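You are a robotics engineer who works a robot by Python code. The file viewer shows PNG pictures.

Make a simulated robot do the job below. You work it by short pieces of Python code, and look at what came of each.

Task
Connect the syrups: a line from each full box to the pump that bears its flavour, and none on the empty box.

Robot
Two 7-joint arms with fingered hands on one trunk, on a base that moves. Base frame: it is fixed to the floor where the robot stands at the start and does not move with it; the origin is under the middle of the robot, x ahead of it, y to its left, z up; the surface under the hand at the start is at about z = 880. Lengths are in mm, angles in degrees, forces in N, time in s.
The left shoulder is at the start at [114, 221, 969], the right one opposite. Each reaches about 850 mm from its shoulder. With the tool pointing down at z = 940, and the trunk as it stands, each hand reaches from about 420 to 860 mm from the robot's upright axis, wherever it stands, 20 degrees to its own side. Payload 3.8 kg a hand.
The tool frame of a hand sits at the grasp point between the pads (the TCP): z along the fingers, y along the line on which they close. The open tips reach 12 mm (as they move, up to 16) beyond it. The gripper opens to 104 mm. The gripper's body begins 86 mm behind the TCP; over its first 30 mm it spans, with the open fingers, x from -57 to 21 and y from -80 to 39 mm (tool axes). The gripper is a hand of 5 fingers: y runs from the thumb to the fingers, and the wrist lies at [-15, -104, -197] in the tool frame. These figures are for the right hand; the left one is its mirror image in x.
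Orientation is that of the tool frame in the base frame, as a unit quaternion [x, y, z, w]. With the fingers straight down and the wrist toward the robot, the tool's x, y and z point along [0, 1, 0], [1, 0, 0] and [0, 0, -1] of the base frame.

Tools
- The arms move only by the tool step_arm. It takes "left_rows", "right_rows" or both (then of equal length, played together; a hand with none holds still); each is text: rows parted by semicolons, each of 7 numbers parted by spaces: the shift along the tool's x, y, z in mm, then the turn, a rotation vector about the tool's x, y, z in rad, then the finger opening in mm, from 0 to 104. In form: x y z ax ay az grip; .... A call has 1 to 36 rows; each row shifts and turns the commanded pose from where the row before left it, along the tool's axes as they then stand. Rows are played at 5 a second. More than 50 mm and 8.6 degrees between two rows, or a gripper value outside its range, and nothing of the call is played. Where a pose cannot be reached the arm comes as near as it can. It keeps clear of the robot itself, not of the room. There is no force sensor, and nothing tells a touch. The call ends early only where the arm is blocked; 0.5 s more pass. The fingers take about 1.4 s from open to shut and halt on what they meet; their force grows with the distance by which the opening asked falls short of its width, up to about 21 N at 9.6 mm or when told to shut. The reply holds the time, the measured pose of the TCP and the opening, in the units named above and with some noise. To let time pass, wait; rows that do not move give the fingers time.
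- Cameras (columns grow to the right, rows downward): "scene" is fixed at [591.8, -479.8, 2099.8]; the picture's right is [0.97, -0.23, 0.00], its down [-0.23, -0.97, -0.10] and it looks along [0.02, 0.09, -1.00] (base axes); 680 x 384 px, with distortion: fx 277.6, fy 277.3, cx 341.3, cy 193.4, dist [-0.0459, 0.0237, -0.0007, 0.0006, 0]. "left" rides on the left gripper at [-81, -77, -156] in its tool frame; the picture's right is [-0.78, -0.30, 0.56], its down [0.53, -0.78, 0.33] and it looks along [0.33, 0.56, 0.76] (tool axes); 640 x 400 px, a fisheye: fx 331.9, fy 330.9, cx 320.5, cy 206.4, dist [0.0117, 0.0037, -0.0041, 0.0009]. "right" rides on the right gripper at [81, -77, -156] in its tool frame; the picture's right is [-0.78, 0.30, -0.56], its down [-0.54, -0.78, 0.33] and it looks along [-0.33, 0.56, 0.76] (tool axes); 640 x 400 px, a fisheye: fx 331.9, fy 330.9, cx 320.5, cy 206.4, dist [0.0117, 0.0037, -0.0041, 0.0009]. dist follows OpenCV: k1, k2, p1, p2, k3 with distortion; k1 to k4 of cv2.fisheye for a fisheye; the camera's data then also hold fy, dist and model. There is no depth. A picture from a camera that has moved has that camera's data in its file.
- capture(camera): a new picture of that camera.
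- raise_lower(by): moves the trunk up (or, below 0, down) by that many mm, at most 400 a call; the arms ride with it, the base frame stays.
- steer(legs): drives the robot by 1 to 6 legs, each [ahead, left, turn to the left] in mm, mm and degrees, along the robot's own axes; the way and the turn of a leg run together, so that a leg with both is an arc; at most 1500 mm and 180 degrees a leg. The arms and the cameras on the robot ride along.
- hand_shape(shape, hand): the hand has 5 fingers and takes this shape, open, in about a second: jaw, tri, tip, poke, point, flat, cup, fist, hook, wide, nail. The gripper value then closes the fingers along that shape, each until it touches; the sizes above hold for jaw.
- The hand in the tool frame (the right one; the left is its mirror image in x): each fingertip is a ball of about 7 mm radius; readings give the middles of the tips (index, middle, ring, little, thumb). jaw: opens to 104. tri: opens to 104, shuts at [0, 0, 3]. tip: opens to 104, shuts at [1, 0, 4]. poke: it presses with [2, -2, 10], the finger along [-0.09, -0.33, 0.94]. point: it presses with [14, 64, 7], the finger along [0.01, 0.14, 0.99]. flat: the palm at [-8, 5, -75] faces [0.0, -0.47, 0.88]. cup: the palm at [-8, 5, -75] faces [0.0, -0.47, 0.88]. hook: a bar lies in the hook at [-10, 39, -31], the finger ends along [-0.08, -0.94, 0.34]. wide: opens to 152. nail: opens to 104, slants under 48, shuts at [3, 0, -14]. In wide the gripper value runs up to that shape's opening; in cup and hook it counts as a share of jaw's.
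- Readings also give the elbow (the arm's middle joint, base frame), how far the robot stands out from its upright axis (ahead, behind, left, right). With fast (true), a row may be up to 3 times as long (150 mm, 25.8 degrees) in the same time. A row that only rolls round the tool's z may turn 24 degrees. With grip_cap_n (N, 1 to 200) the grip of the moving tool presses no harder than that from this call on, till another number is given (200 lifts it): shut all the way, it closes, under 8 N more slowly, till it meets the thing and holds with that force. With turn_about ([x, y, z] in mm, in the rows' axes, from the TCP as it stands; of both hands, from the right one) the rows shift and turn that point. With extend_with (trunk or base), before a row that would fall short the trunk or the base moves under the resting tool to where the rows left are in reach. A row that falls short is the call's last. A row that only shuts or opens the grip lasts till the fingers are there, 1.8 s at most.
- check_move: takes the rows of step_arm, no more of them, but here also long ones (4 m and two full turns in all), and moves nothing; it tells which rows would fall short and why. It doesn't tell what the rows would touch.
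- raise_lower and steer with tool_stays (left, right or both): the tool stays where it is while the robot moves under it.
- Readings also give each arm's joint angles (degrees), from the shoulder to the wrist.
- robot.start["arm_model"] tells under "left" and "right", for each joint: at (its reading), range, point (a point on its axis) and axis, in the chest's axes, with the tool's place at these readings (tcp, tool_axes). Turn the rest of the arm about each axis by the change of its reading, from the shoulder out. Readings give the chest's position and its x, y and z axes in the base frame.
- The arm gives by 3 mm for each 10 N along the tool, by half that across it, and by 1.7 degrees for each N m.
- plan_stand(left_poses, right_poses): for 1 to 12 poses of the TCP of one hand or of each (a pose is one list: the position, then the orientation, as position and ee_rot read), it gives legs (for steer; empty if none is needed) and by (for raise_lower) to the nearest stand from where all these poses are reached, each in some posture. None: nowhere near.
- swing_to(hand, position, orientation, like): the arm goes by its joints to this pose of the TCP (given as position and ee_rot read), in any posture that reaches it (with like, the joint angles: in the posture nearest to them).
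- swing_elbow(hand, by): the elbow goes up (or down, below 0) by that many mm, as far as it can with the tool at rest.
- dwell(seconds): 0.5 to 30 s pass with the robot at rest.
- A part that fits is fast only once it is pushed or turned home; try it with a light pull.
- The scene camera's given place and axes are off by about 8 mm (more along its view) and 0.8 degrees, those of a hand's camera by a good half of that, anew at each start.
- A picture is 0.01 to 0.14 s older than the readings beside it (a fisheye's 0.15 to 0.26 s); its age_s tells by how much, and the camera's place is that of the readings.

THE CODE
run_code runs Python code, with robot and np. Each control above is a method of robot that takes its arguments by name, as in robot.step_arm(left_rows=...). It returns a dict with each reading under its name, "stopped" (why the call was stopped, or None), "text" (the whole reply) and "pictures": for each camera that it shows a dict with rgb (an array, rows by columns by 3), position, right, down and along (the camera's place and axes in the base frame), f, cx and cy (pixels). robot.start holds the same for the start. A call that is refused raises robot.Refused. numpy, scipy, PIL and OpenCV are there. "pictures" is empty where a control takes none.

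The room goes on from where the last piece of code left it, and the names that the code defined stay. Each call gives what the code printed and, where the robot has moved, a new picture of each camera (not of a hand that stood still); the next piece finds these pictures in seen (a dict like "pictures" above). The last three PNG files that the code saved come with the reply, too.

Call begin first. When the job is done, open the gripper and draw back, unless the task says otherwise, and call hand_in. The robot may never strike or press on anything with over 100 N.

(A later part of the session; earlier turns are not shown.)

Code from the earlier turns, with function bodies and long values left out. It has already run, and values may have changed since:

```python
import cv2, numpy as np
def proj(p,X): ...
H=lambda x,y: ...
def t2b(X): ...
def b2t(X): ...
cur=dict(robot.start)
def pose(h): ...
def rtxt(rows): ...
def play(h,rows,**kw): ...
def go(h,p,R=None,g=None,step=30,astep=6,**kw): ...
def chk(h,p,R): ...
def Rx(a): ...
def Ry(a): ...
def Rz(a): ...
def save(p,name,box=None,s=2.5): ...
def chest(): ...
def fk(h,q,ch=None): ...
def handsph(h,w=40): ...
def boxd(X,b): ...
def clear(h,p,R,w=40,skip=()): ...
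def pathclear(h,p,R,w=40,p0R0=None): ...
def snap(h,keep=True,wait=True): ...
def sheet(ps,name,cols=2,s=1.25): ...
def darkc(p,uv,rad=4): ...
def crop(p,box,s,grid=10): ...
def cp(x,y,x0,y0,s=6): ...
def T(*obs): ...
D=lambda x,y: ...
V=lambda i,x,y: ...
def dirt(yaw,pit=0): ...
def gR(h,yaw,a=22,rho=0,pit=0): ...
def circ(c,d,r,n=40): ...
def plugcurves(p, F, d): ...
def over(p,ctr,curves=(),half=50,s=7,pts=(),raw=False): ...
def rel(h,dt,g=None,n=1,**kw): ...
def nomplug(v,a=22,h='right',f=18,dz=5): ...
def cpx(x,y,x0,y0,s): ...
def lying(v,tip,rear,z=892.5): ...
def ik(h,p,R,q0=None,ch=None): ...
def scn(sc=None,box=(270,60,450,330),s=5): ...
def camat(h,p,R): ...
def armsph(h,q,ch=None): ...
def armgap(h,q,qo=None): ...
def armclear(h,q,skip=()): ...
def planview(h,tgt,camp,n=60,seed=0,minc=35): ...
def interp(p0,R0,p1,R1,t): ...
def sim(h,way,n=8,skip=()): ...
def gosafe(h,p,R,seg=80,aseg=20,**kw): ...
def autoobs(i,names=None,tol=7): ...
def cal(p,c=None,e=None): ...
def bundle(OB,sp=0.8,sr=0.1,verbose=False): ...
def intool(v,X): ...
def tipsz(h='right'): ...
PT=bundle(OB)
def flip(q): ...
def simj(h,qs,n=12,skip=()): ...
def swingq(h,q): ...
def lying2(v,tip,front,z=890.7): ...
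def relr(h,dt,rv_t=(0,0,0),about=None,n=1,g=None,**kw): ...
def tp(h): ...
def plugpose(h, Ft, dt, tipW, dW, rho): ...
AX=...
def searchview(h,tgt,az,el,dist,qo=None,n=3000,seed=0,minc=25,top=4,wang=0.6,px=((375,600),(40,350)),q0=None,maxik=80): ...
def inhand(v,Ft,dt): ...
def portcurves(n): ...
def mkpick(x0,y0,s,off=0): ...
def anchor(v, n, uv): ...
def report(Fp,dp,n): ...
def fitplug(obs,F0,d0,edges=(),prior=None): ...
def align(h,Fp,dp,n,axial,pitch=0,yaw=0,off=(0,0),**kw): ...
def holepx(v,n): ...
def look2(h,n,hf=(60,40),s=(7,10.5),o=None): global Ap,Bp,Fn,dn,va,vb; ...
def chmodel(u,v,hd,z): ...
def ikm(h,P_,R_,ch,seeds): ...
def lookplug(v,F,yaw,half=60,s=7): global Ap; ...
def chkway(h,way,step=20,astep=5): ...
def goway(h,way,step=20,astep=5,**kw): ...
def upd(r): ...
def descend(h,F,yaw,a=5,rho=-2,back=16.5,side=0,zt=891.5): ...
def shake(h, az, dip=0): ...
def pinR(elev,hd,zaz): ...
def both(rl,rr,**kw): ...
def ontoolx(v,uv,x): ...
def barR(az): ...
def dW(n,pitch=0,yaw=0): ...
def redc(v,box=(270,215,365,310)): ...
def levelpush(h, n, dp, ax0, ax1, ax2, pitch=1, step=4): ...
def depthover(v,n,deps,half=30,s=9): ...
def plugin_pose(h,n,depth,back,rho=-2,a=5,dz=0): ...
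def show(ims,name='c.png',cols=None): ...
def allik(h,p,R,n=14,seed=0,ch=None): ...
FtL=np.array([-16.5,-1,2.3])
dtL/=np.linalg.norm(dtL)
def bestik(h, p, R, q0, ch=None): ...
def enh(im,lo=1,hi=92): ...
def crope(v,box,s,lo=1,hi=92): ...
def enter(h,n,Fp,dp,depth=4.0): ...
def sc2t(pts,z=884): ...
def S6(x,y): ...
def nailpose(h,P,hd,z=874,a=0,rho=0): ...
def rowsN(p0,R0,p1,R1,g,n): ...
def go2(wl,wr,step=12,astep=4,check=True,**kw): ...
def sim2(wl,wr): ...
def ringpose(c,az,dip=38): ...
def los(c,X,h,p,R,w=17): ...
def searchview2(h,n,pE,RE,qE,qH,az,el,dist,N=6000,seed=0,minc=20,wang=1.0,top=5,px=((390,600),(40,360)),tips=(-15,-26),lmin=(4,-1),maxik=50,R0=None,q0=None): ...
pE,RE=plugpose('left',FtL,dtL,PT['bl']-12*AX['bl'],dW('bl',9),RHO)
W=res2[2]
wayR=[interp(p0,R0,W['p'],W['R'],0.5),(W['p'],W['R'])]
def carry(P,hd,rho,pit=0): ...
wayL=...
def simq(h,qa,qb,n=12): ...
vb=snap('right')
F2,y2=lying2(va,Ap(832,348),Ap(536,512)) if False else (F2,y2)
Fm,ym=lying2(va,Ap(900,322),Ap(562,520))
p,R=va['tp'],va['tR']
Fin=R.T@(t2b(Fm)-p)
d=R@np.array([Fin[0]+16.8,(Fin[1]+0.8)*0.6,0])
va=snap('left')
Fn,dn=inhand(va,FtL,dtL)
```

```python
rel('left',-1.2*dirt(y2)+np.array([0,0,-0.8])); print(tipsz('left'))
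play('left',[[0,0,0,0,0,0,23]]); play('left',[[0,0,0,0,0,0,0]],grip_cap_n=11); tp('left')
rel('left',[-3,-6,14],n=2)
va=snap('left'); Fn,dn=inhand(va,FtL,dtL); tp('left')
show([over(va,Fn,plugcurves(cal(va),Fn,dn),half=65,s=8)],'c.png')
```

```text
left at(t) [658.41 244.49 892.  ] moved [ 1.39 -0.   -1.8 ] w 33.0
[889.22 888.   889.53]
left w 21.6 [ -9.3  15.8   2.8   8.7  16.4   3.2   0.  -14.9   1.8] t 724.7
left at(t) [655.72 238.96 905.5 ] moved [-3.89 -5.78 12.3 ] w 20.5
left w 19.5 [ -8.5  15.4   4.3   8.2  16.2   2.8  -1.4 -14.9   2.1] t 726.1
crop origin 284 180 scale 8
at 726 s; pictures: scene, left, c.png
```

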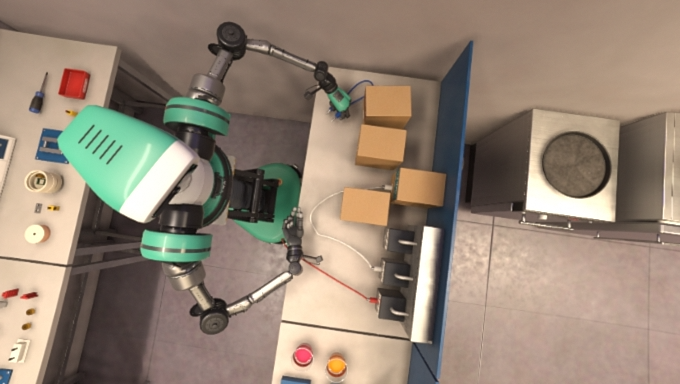

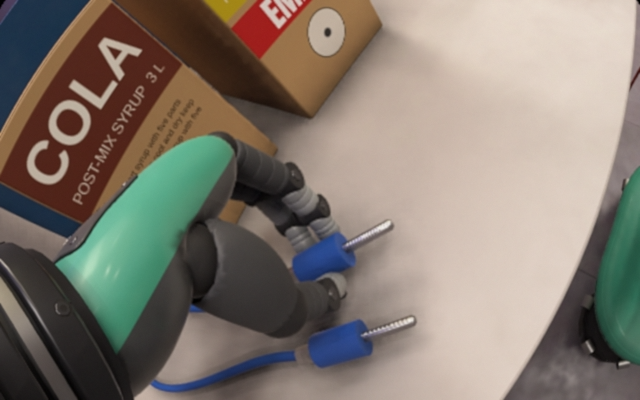

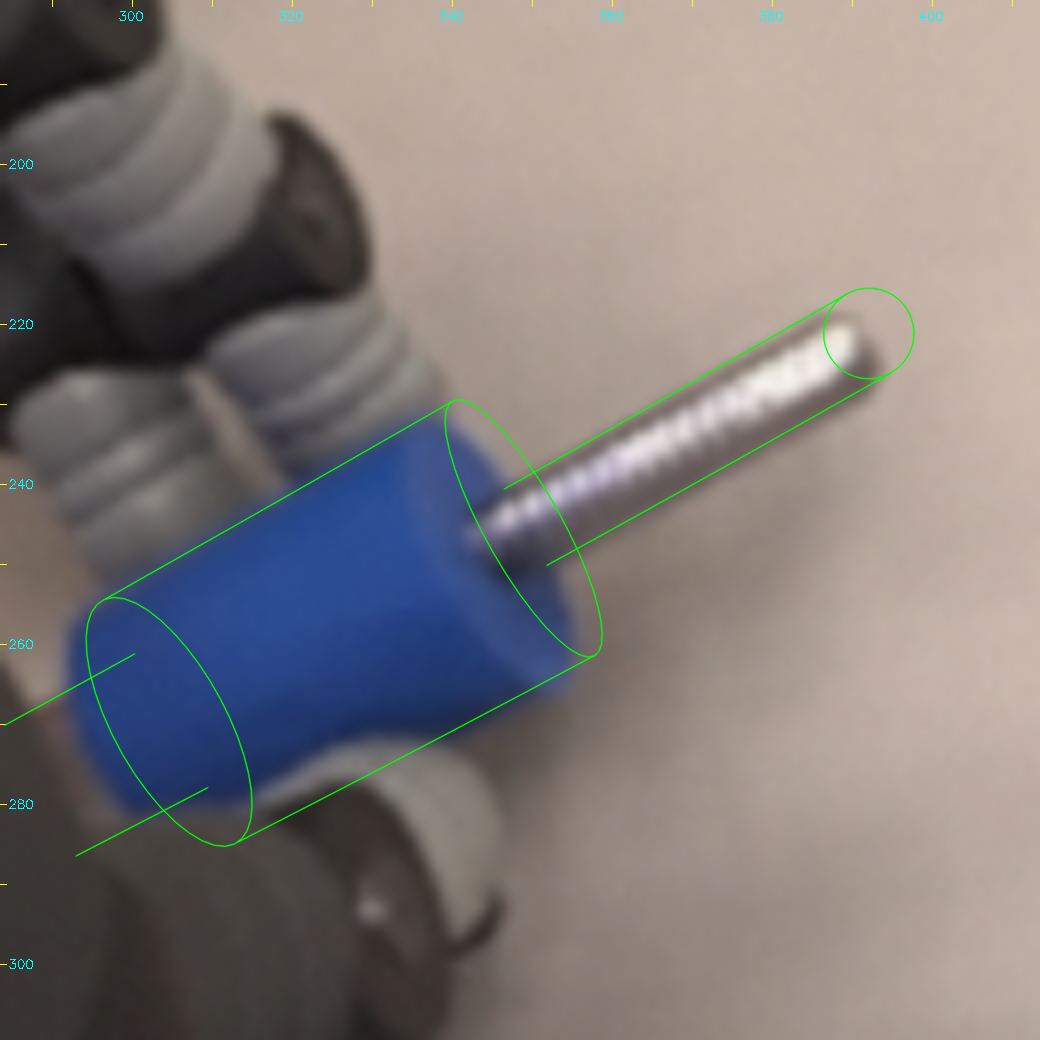

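```python
goway('left',wayL[1:3],16,4.5); tp('left')
va=snap('left'); Fn,dn=inhand(va,FtL,dtL)
show([over(va,Fn,plugcurves(cal(va),Fn,dn),half=65,s=8)],'c.png'); sc=scn(box=(280,50,460,260),s=5)
```

```text
left at [639.57  45.52 915.6 ] err [ 0.55  0.19 -0.23] ang 0.20 elbow [ 342.2   301.99 1140.2 ] q [51.0, 62.6, -63.6, 121.9, 41.5, -76.0, 74.6]
left w 19.5 [ -8.5  15.4   4.3   8.2  16.2   2.8  -1.4 -14.9   2.1] t 729.2
crop origin 277 181 scale 8
at 730 s; pictures: scene, left, c.png, s.png
```

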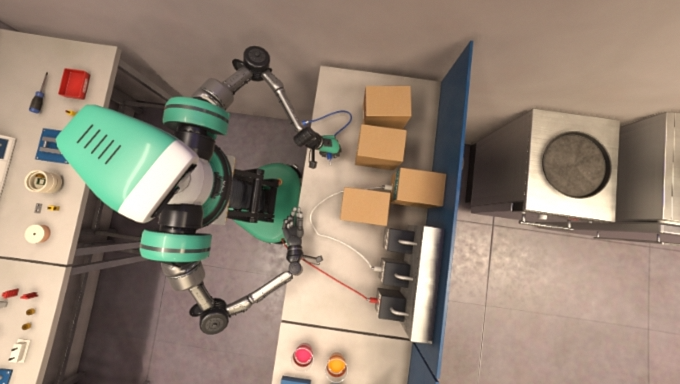

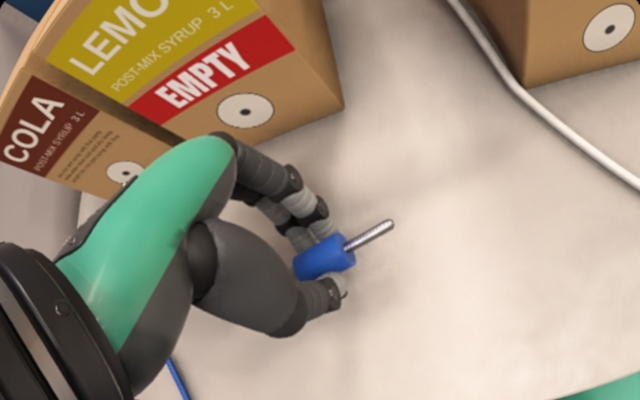

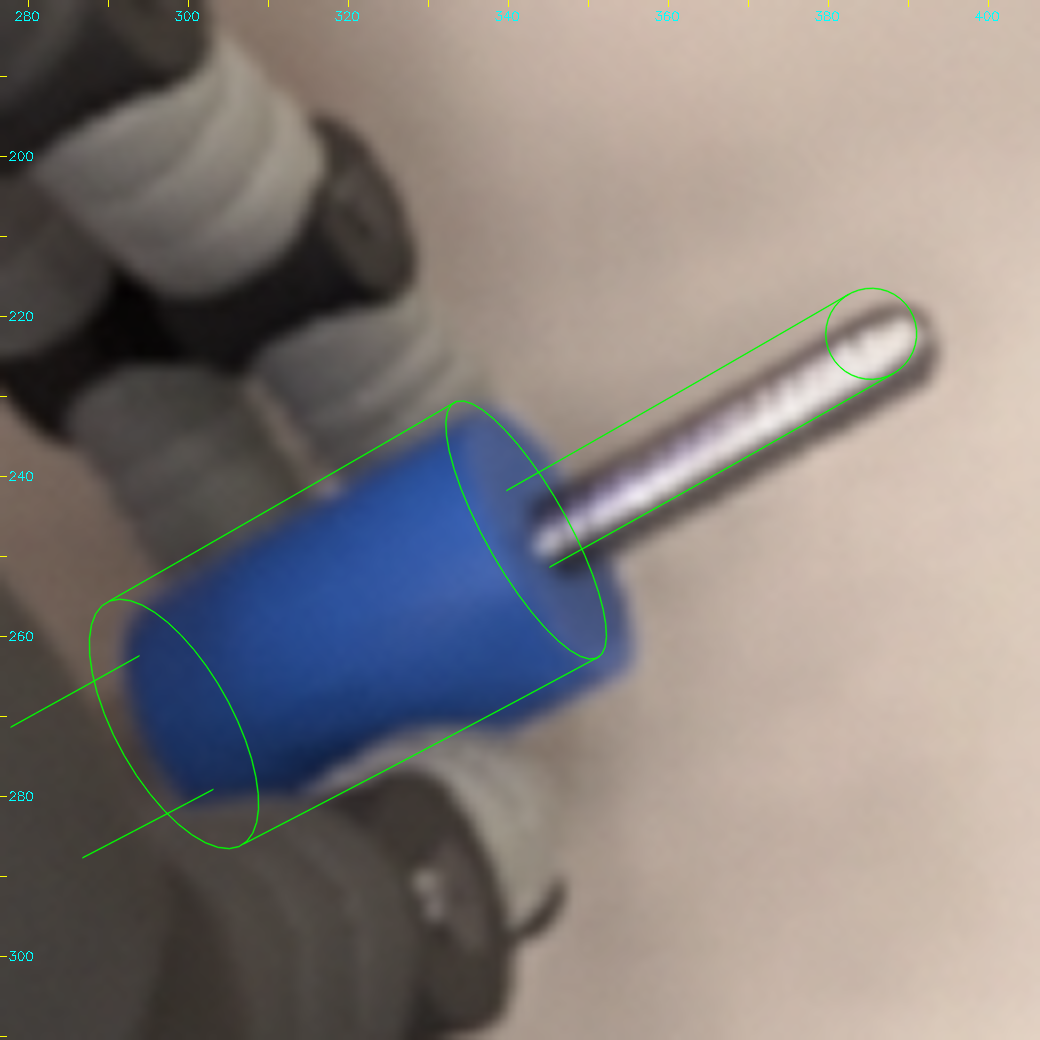

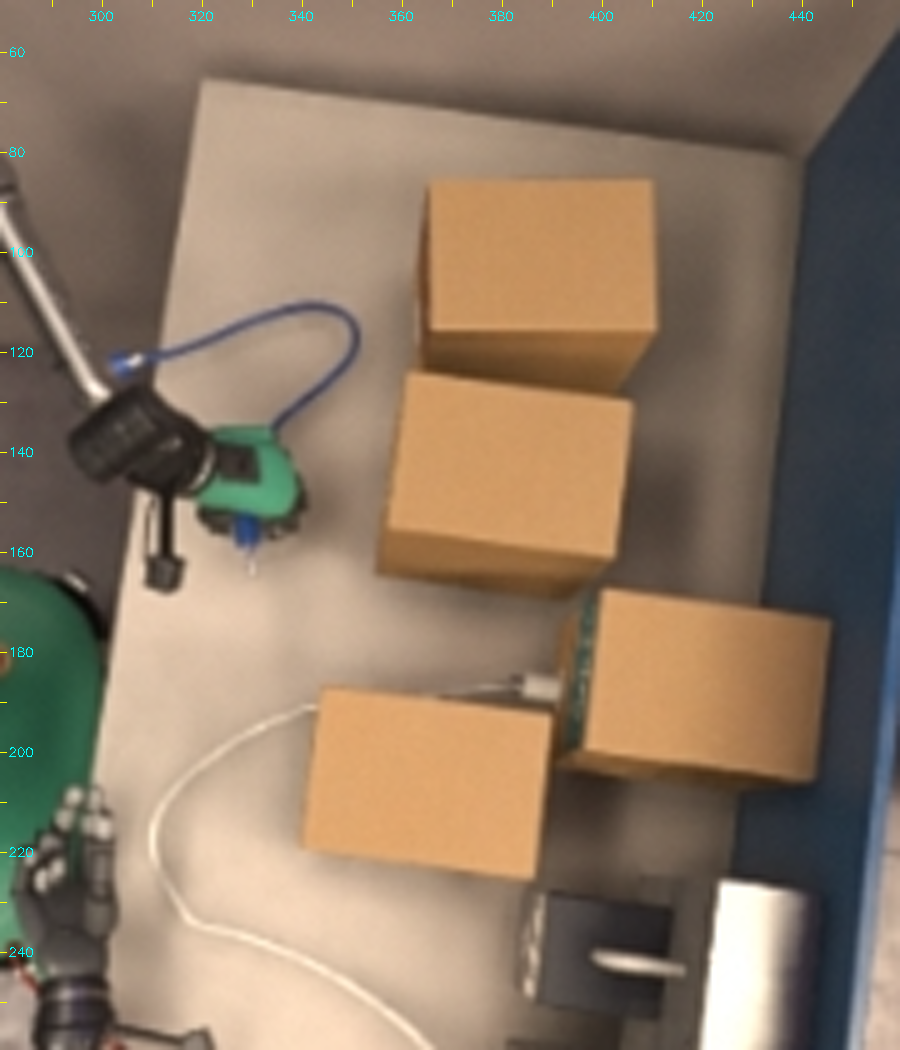

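```python
w1_=carry((728,-52,918),312,11,3); w2_=carry((700,-125,921),340,16,6)
sim('left',[w1_,w2_,(pE,RE)])
goway('left',[w1_],14,4.5); tp('left')
sc=scn(box=(280,90,400,240),s=6)
```

```text
to [697.68 -16.58 916.33] ikerr 0.0 gap 168 (np.float64(2.9), 'empty') elbow vmax 296 q [ 55.  40. -63. 105.  36. -93.  98.]
to [ 656.78 -107.96  916.79] ikerr 0.0 gap 83 (np.float64(5.5), 'lemon') elbow vmax 219 q [  52.   23.  -63.  104.   31. -112.  132.]
to [ 664.39 -157.88  917.11] ikerr 0.0 gap 42 (np.float64(12.8), 'lemon') elbow vmax 142 q [  60.   14.  -72.   94.   39. -113.  158.]
left at [696.94 -17.72 916.5 ] err [-0.74 -1.13  0.17] ang 0.40 elbow [ 413.98  226.07 1097.8 ] q [55.1, 40.0, -62.6, 105.7, 35.8, -94.1, 97.4]
left w 19.5 [ -8.5  15.4   4.3   8.2  16.2   2.8  -1.4 -14.9   2.1] t 731.4
at 731 s; pictures: scene, left, s.png
```

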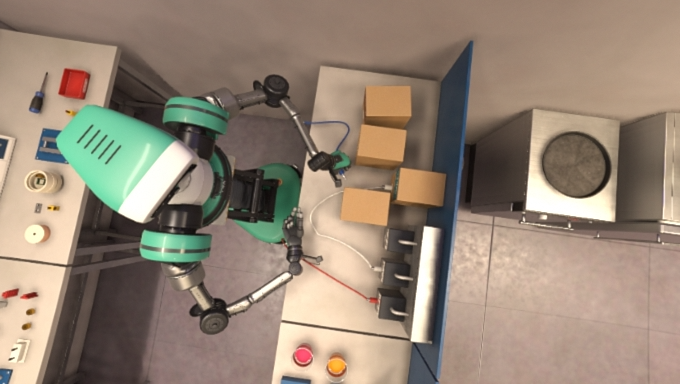

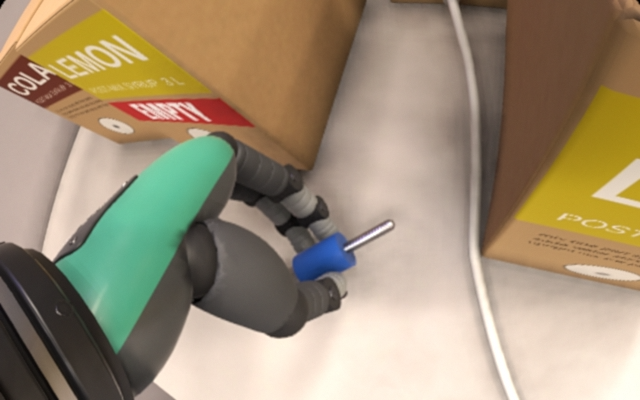

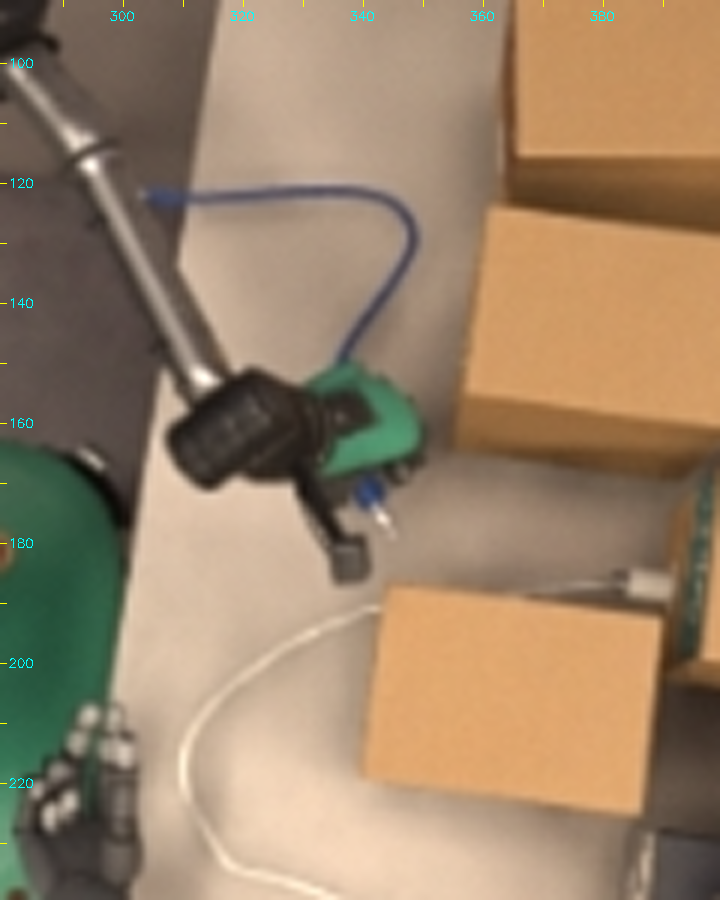

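```python
w2_=carry((694,-122,921),340,16,6)
goway('left',[w2_,(pE,RE)],12,4); tp('left')
Ft,dt=FtL,dtL
look2('left','bl',hf=(70,45),s=(6,9.3))
```

```text
left at [ 665.04 -157.85  918.5 ] err [0.65 0.03 1.39] ang 0.29 elbow [ 460.66   99.71 1069.7 ] q [56.7, 13.1, -67.3, 94.4, 33.9, -115.0, 154.6]
left w 19.0 [ -8.8  15.    4.1   8.8  16.1   3.6  -1.4 -14.9   2.1] t 734.7
crop origin 295 167 scale 6
crop origin 38 100 scale 9.3
at 736 s; pictures: scene, left, c.png, d.png
```

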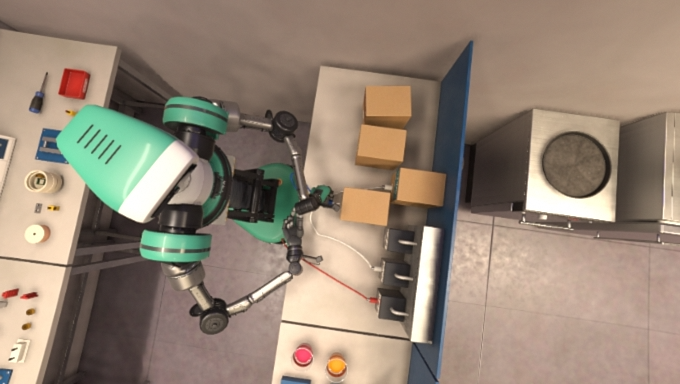

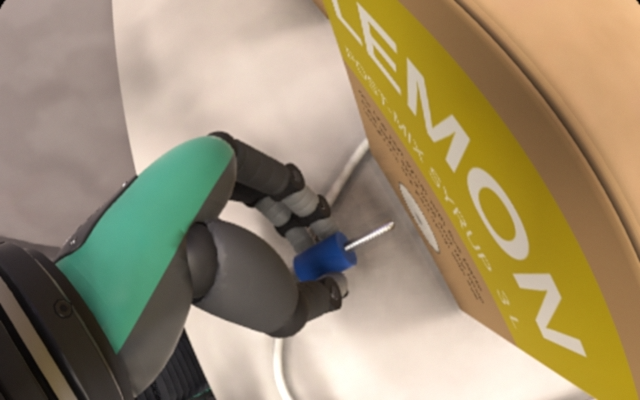

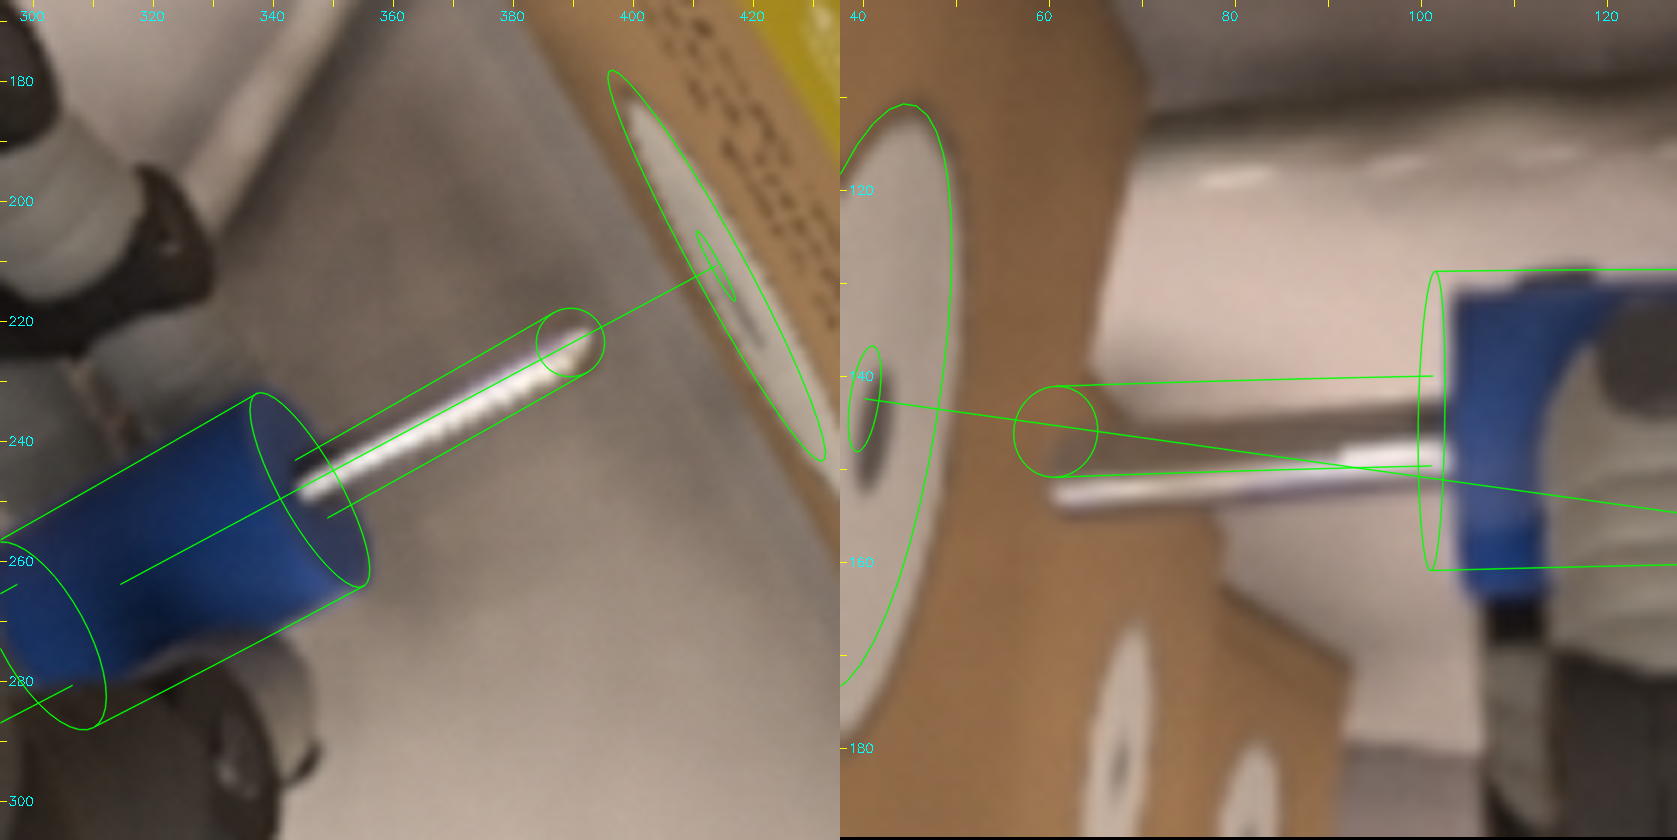

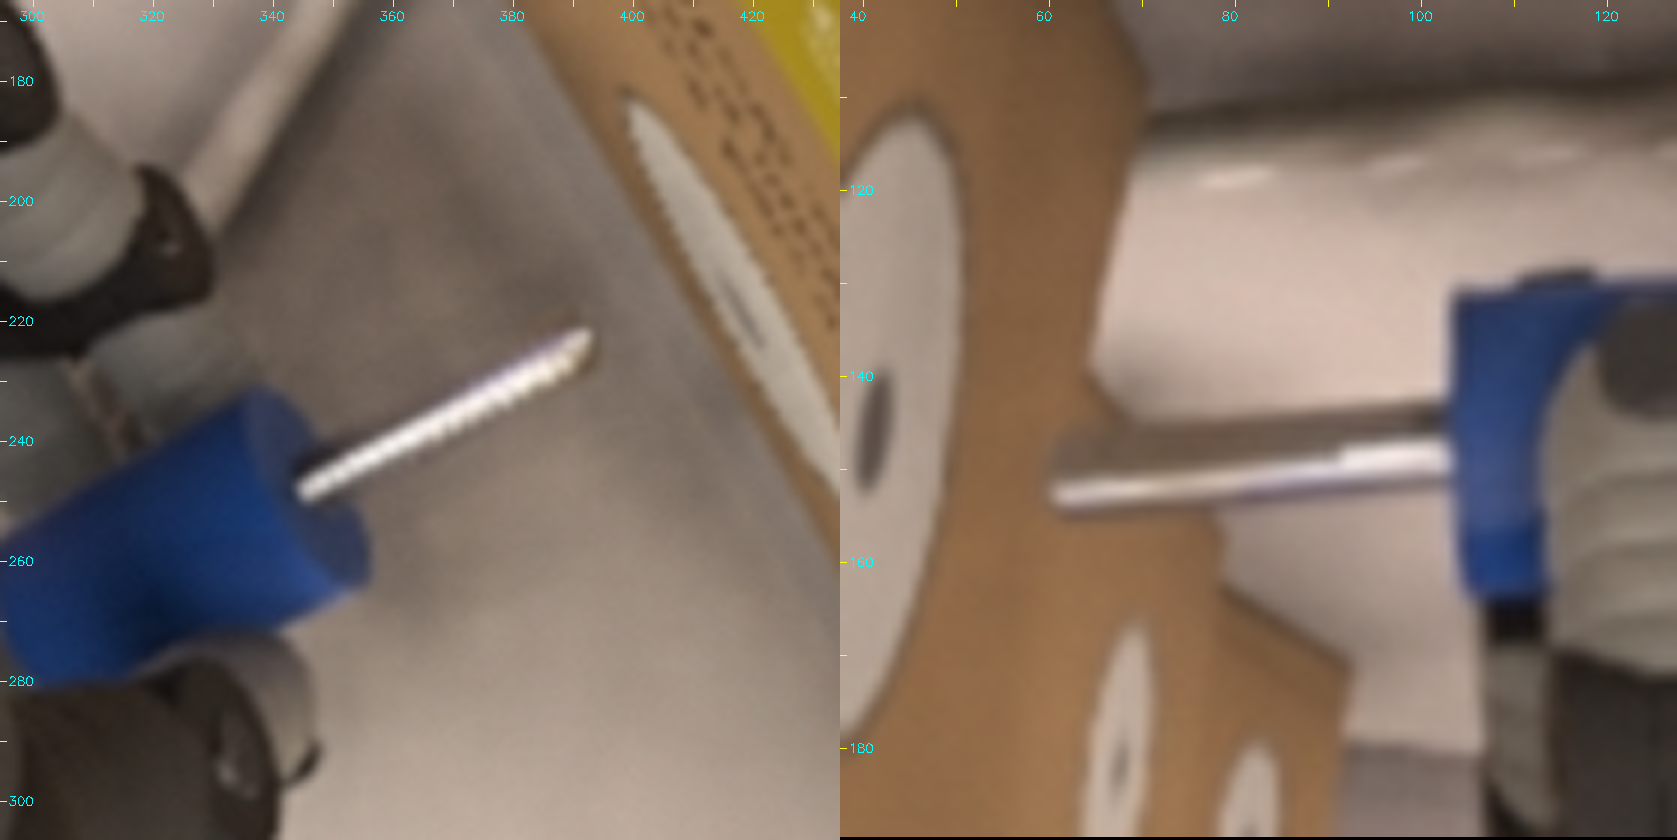

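```python
A=anchor(va,'bl',Ap(742,310)); B=anchor(vb,'bl',Bp(875,432))
Fp,dp=fitplug([(A,27,Ap(567,348)),(A,0,Ap(308,487)),(B,27,Bp(1092,472)),(B,0,Bp(1460,444))],Fn,dn,prior=[3,3,2,.2,.1])
report(Fp,dp,'bl')
p,R=pose('left'); t=Fp+30*dp-PT['bl']; print(b2t(t))
enter('left','bl',Fp,dp,4)
look2('left','bl',hf=(70,45),s=(6,9.3))
```

```text
left anchor shift [-0.11  4.53  0.5 ]
right anchor shift [ 1.08 -0.7  -2.01]
res px [-0.3  0.1  0.1 -0.  -0.2 -0.1  0.   0.1]
tip (axial,left,up) [-12.33   4.5    0.52] yaw -1.5 pitch 11.7 front [-41.7    5.26  -5.54]
[-12.25   4.71   0.52]
left w 19.1 [ -8.8  15.    4.1   8.8  16.1   3.6  -1.4 -14.9   2.1] t 740.2
crop origin 292 165 scale 6
crop origin 15 93 scale 9.3
at 741 s; pictures: scene, left, c.png, d.png
```

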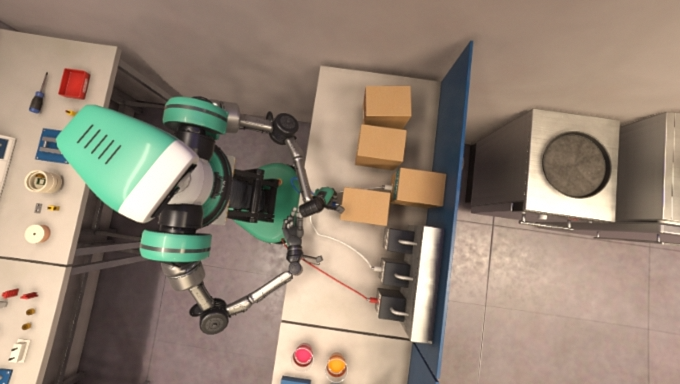

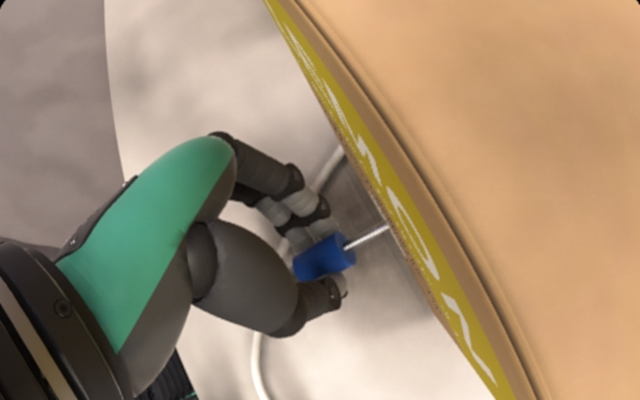

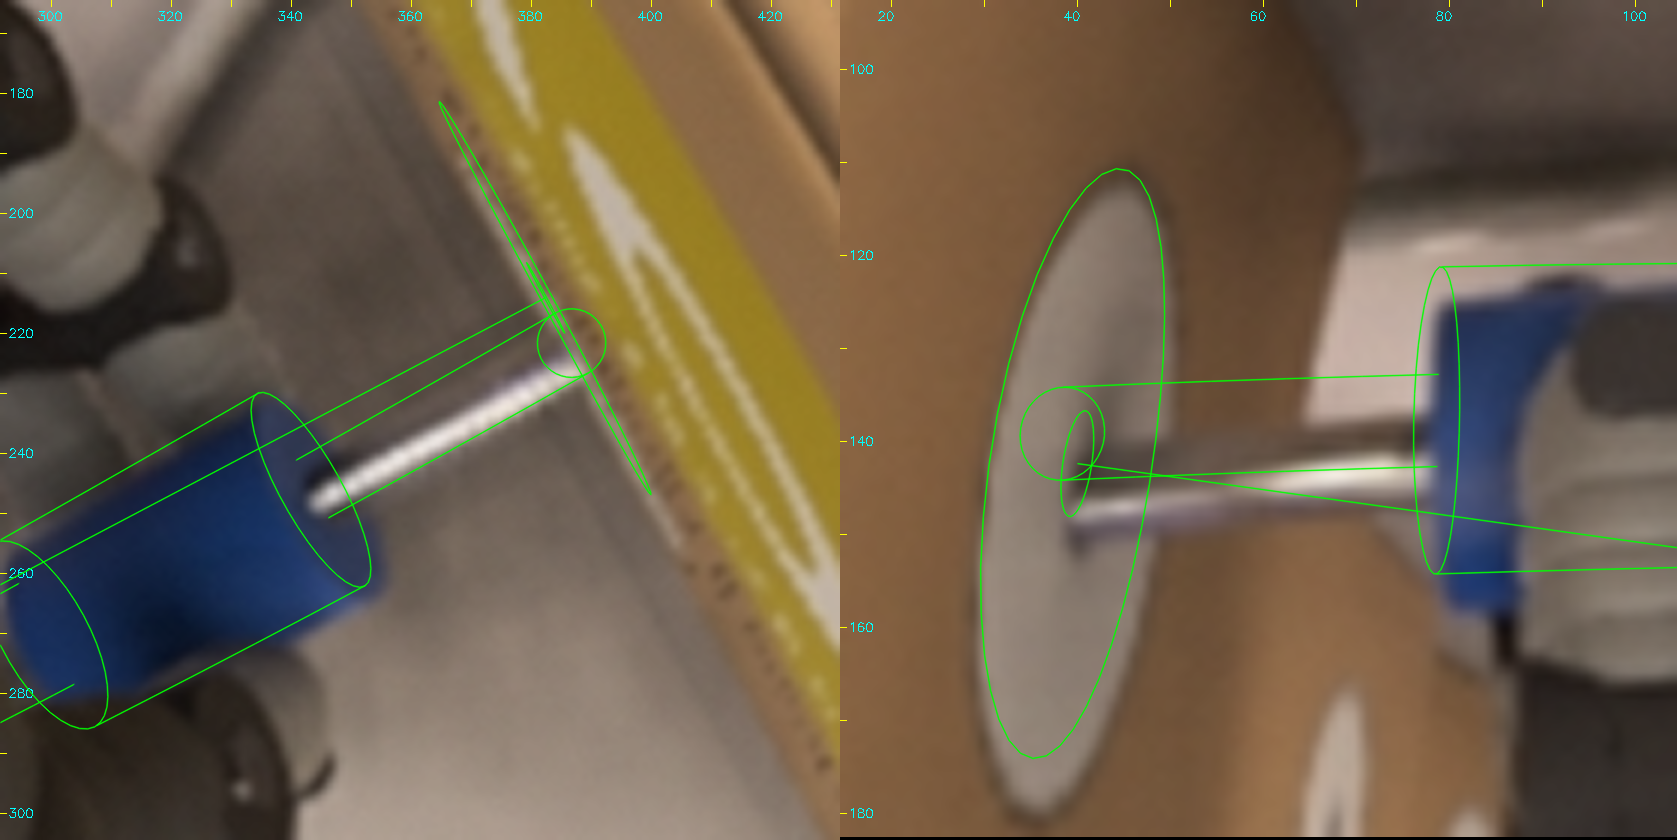

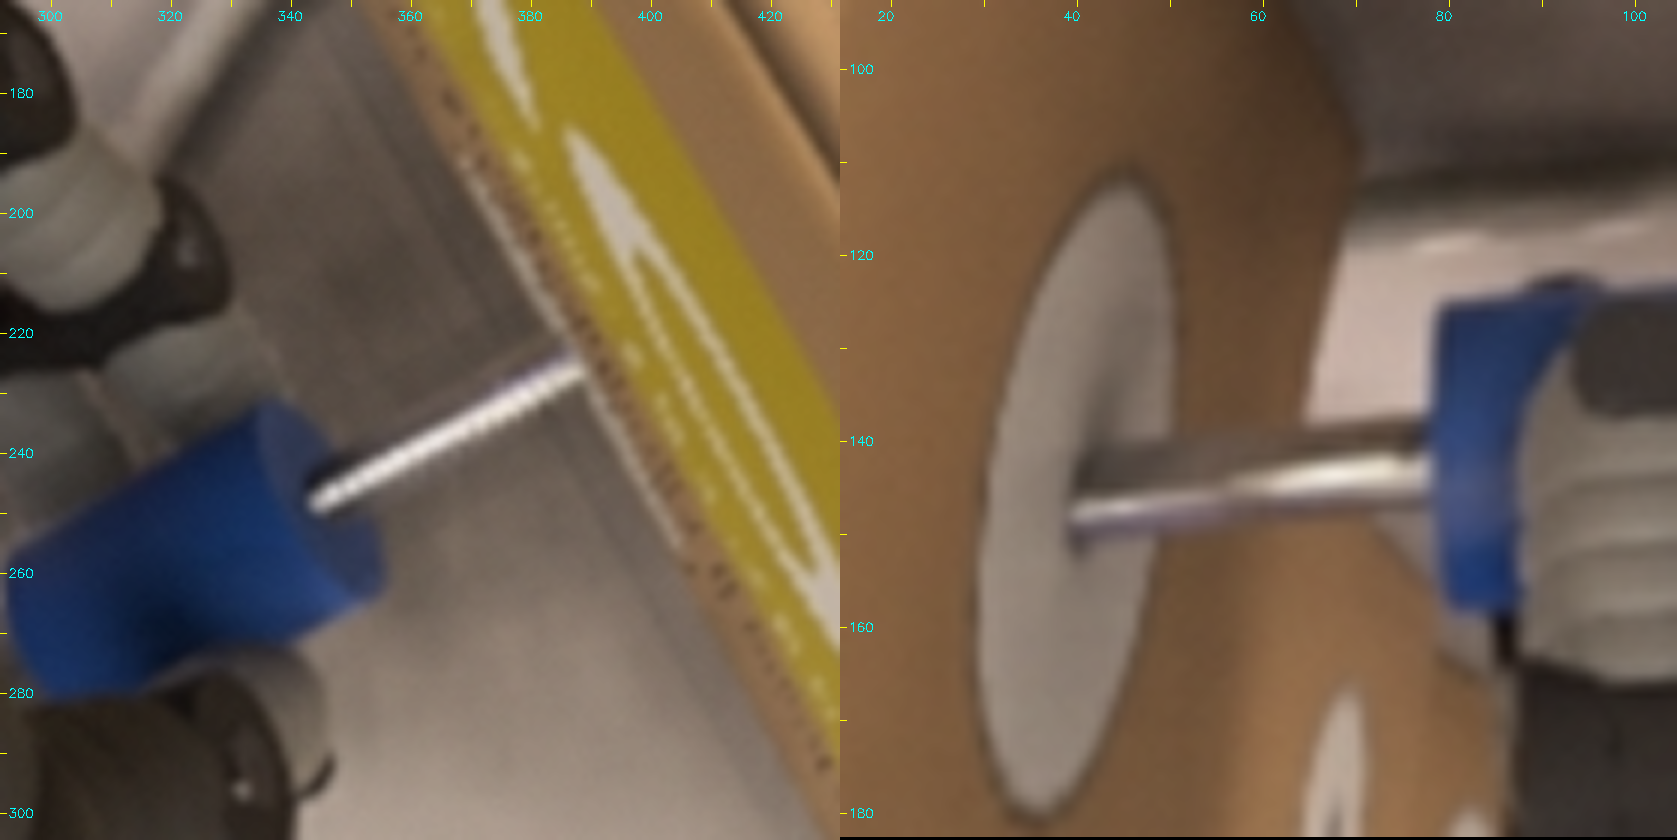

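```python
levelpush('left','bl',dp,3.5,7,21,pitch=3)
vb=snap('right'); vb['e']=B['e']
show(depthover(vb,'bl',(20,),half=55,s=8),'c.png'); print(cur['left_joint angles'],b2t(cur['left_elbow']))
```

```text
err [-1.28 -0.17  0.91]
left w 19.1 [ -8.8  15.    4.1   9.3  16.6   2.7   1.1 -15.2   2.5] t 743.5
crop origin 36 98 scale 8
[68.6, 8.6, -72.8, 77.0, 50.3, -111.2, 152.0] [ 492.76   74.97 1119.2 ]
at 744 s; pictures: scene, left, c.png
```

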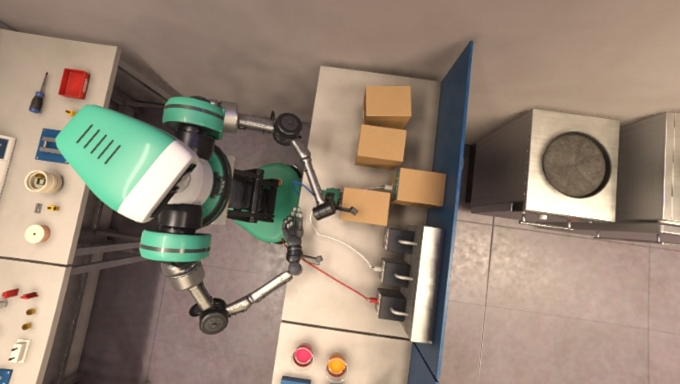

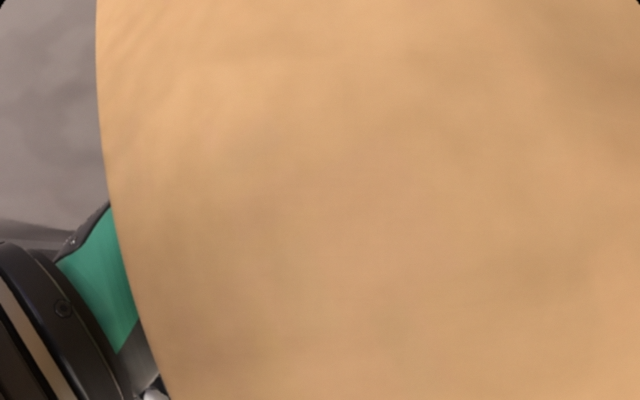

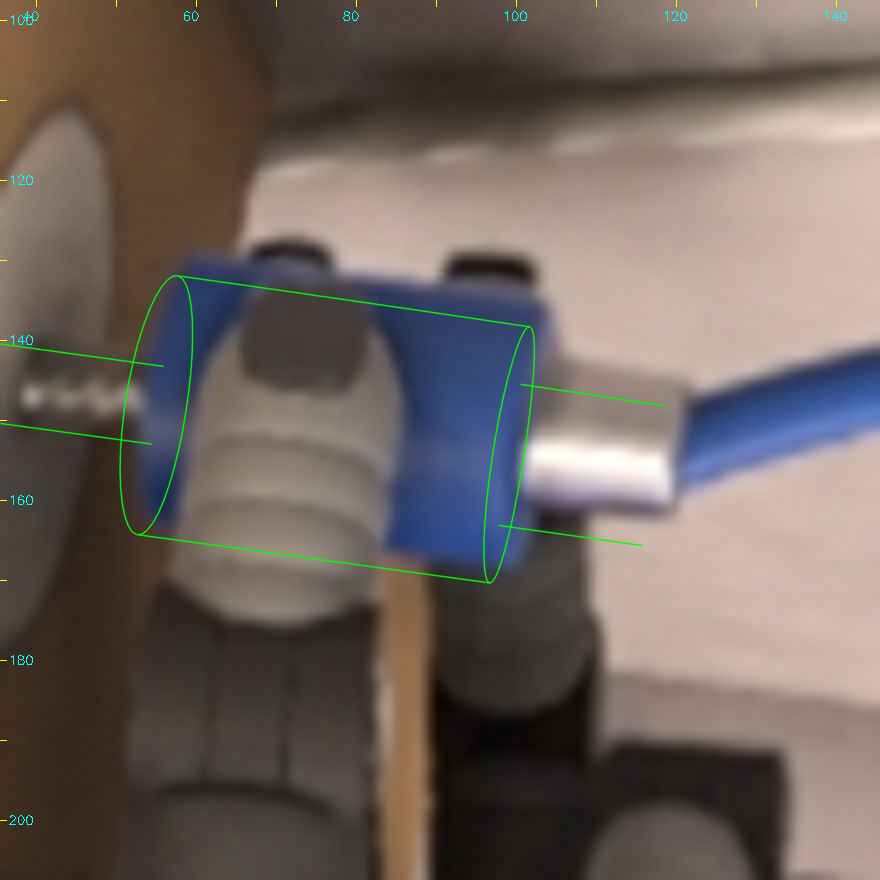

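```python
ax=b2t(AX['bl'])
v0=vb
rel('left',5*ax,grip_cap_n=14); rel('left',4*ax)
v1=snap('right'); v1['e']=B['e']
bx=(0,100,130,200)
show([crop(v,bx,7) for v in (v0,v1)],'c.png'); tp('left'); print(b2t(PT['bl']))
```

```text
left at(t) [ 698.36 -165.42  925.1 ] moved [ 3.31 -1.09  0.4 ] w 16.9
left at(t) [ 699.59 -164.41  924.8 ] moved [ 1.22  1.   -0.3 ] w 16.2
left w 16.2 [ -9.5  14.9   5.    9.4  15.3   3.8   1.  -15.7   1.6] t 746.8
[ 722.52 -160.15  923.8 ]
at 747 s; pictures: scene, left, c.png
```

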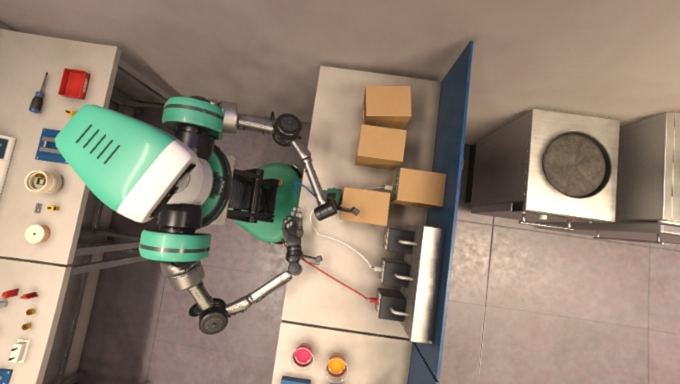

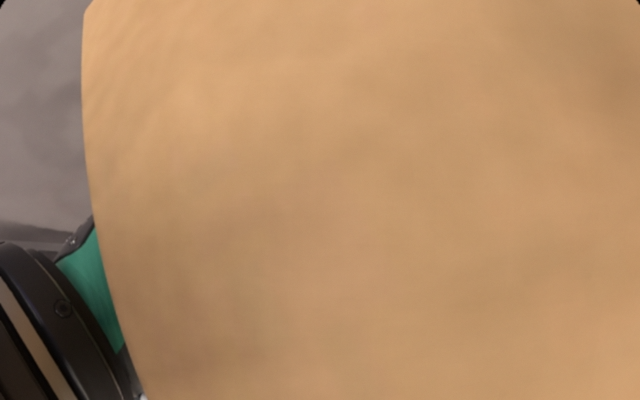

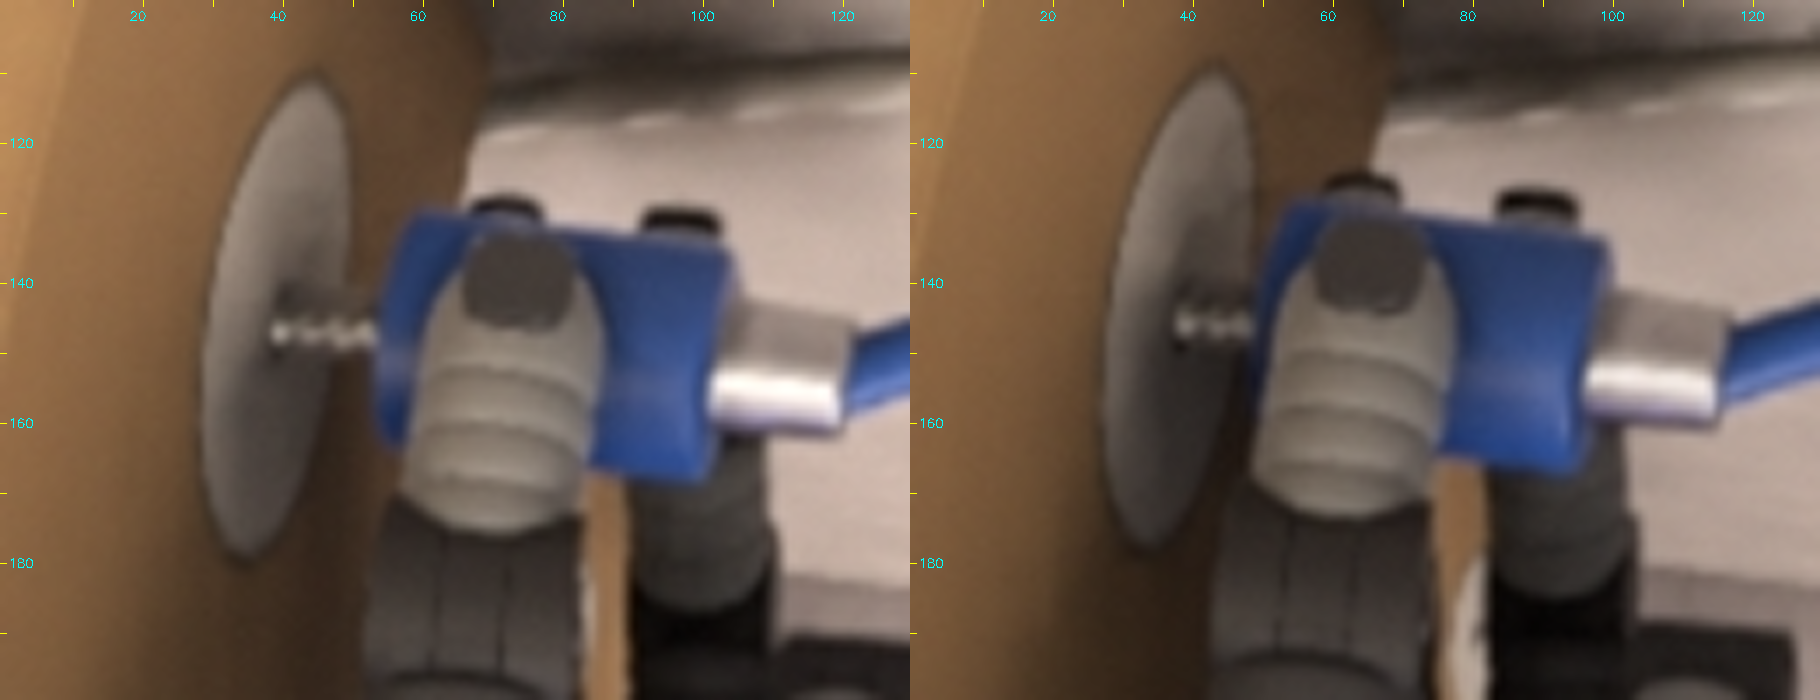

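```python
rel('left',-5.5*ax)
play('left',[[0,0,0,0,0,0,26]]); v2=snap('right',wait=False); rel('left',-10*ax,n=2)
play('left',[[0,0,0,0,0,0,0]],grip_cap_n=20); tp('left')
v3=snap('right')
rel('left',5*ax); rel('left',5*ax)
v4=snap('right'); tp('left')
show([crop(v,bx,7) for v in (v1,v2,v3,v4)],'c.png',2)
```

```text
left at(t) [ 699.63 -163.97  924.5 ] moved [-0.27  0.43 -0.2 ] w 17.1
left at(t) [ 689.51 -164.96  923.4 ] moved [-12.87  -2.48  -2.  ] w 24.2
left w 14.1 [ -9.9  13.7   4.4   8.9  13.8   3.3  -0.1 -14.1   2.9] t 750.9
left at(t) [ 692.41 -163.85  922.3 ] moved [ 2.61  1.   -1.1 ] w 13.5
left at(t) [ 695.73 -165.25  922.1 ] moved [ 3.32 -1.4  -0.2 ] w 13.9
left w 13.8 [ -8.5  14.    4.3   9.6  13.8   3.8   2.4 -13.5   2.3] t 753.3
at 753 s; pictures: scene, left, c.png
```

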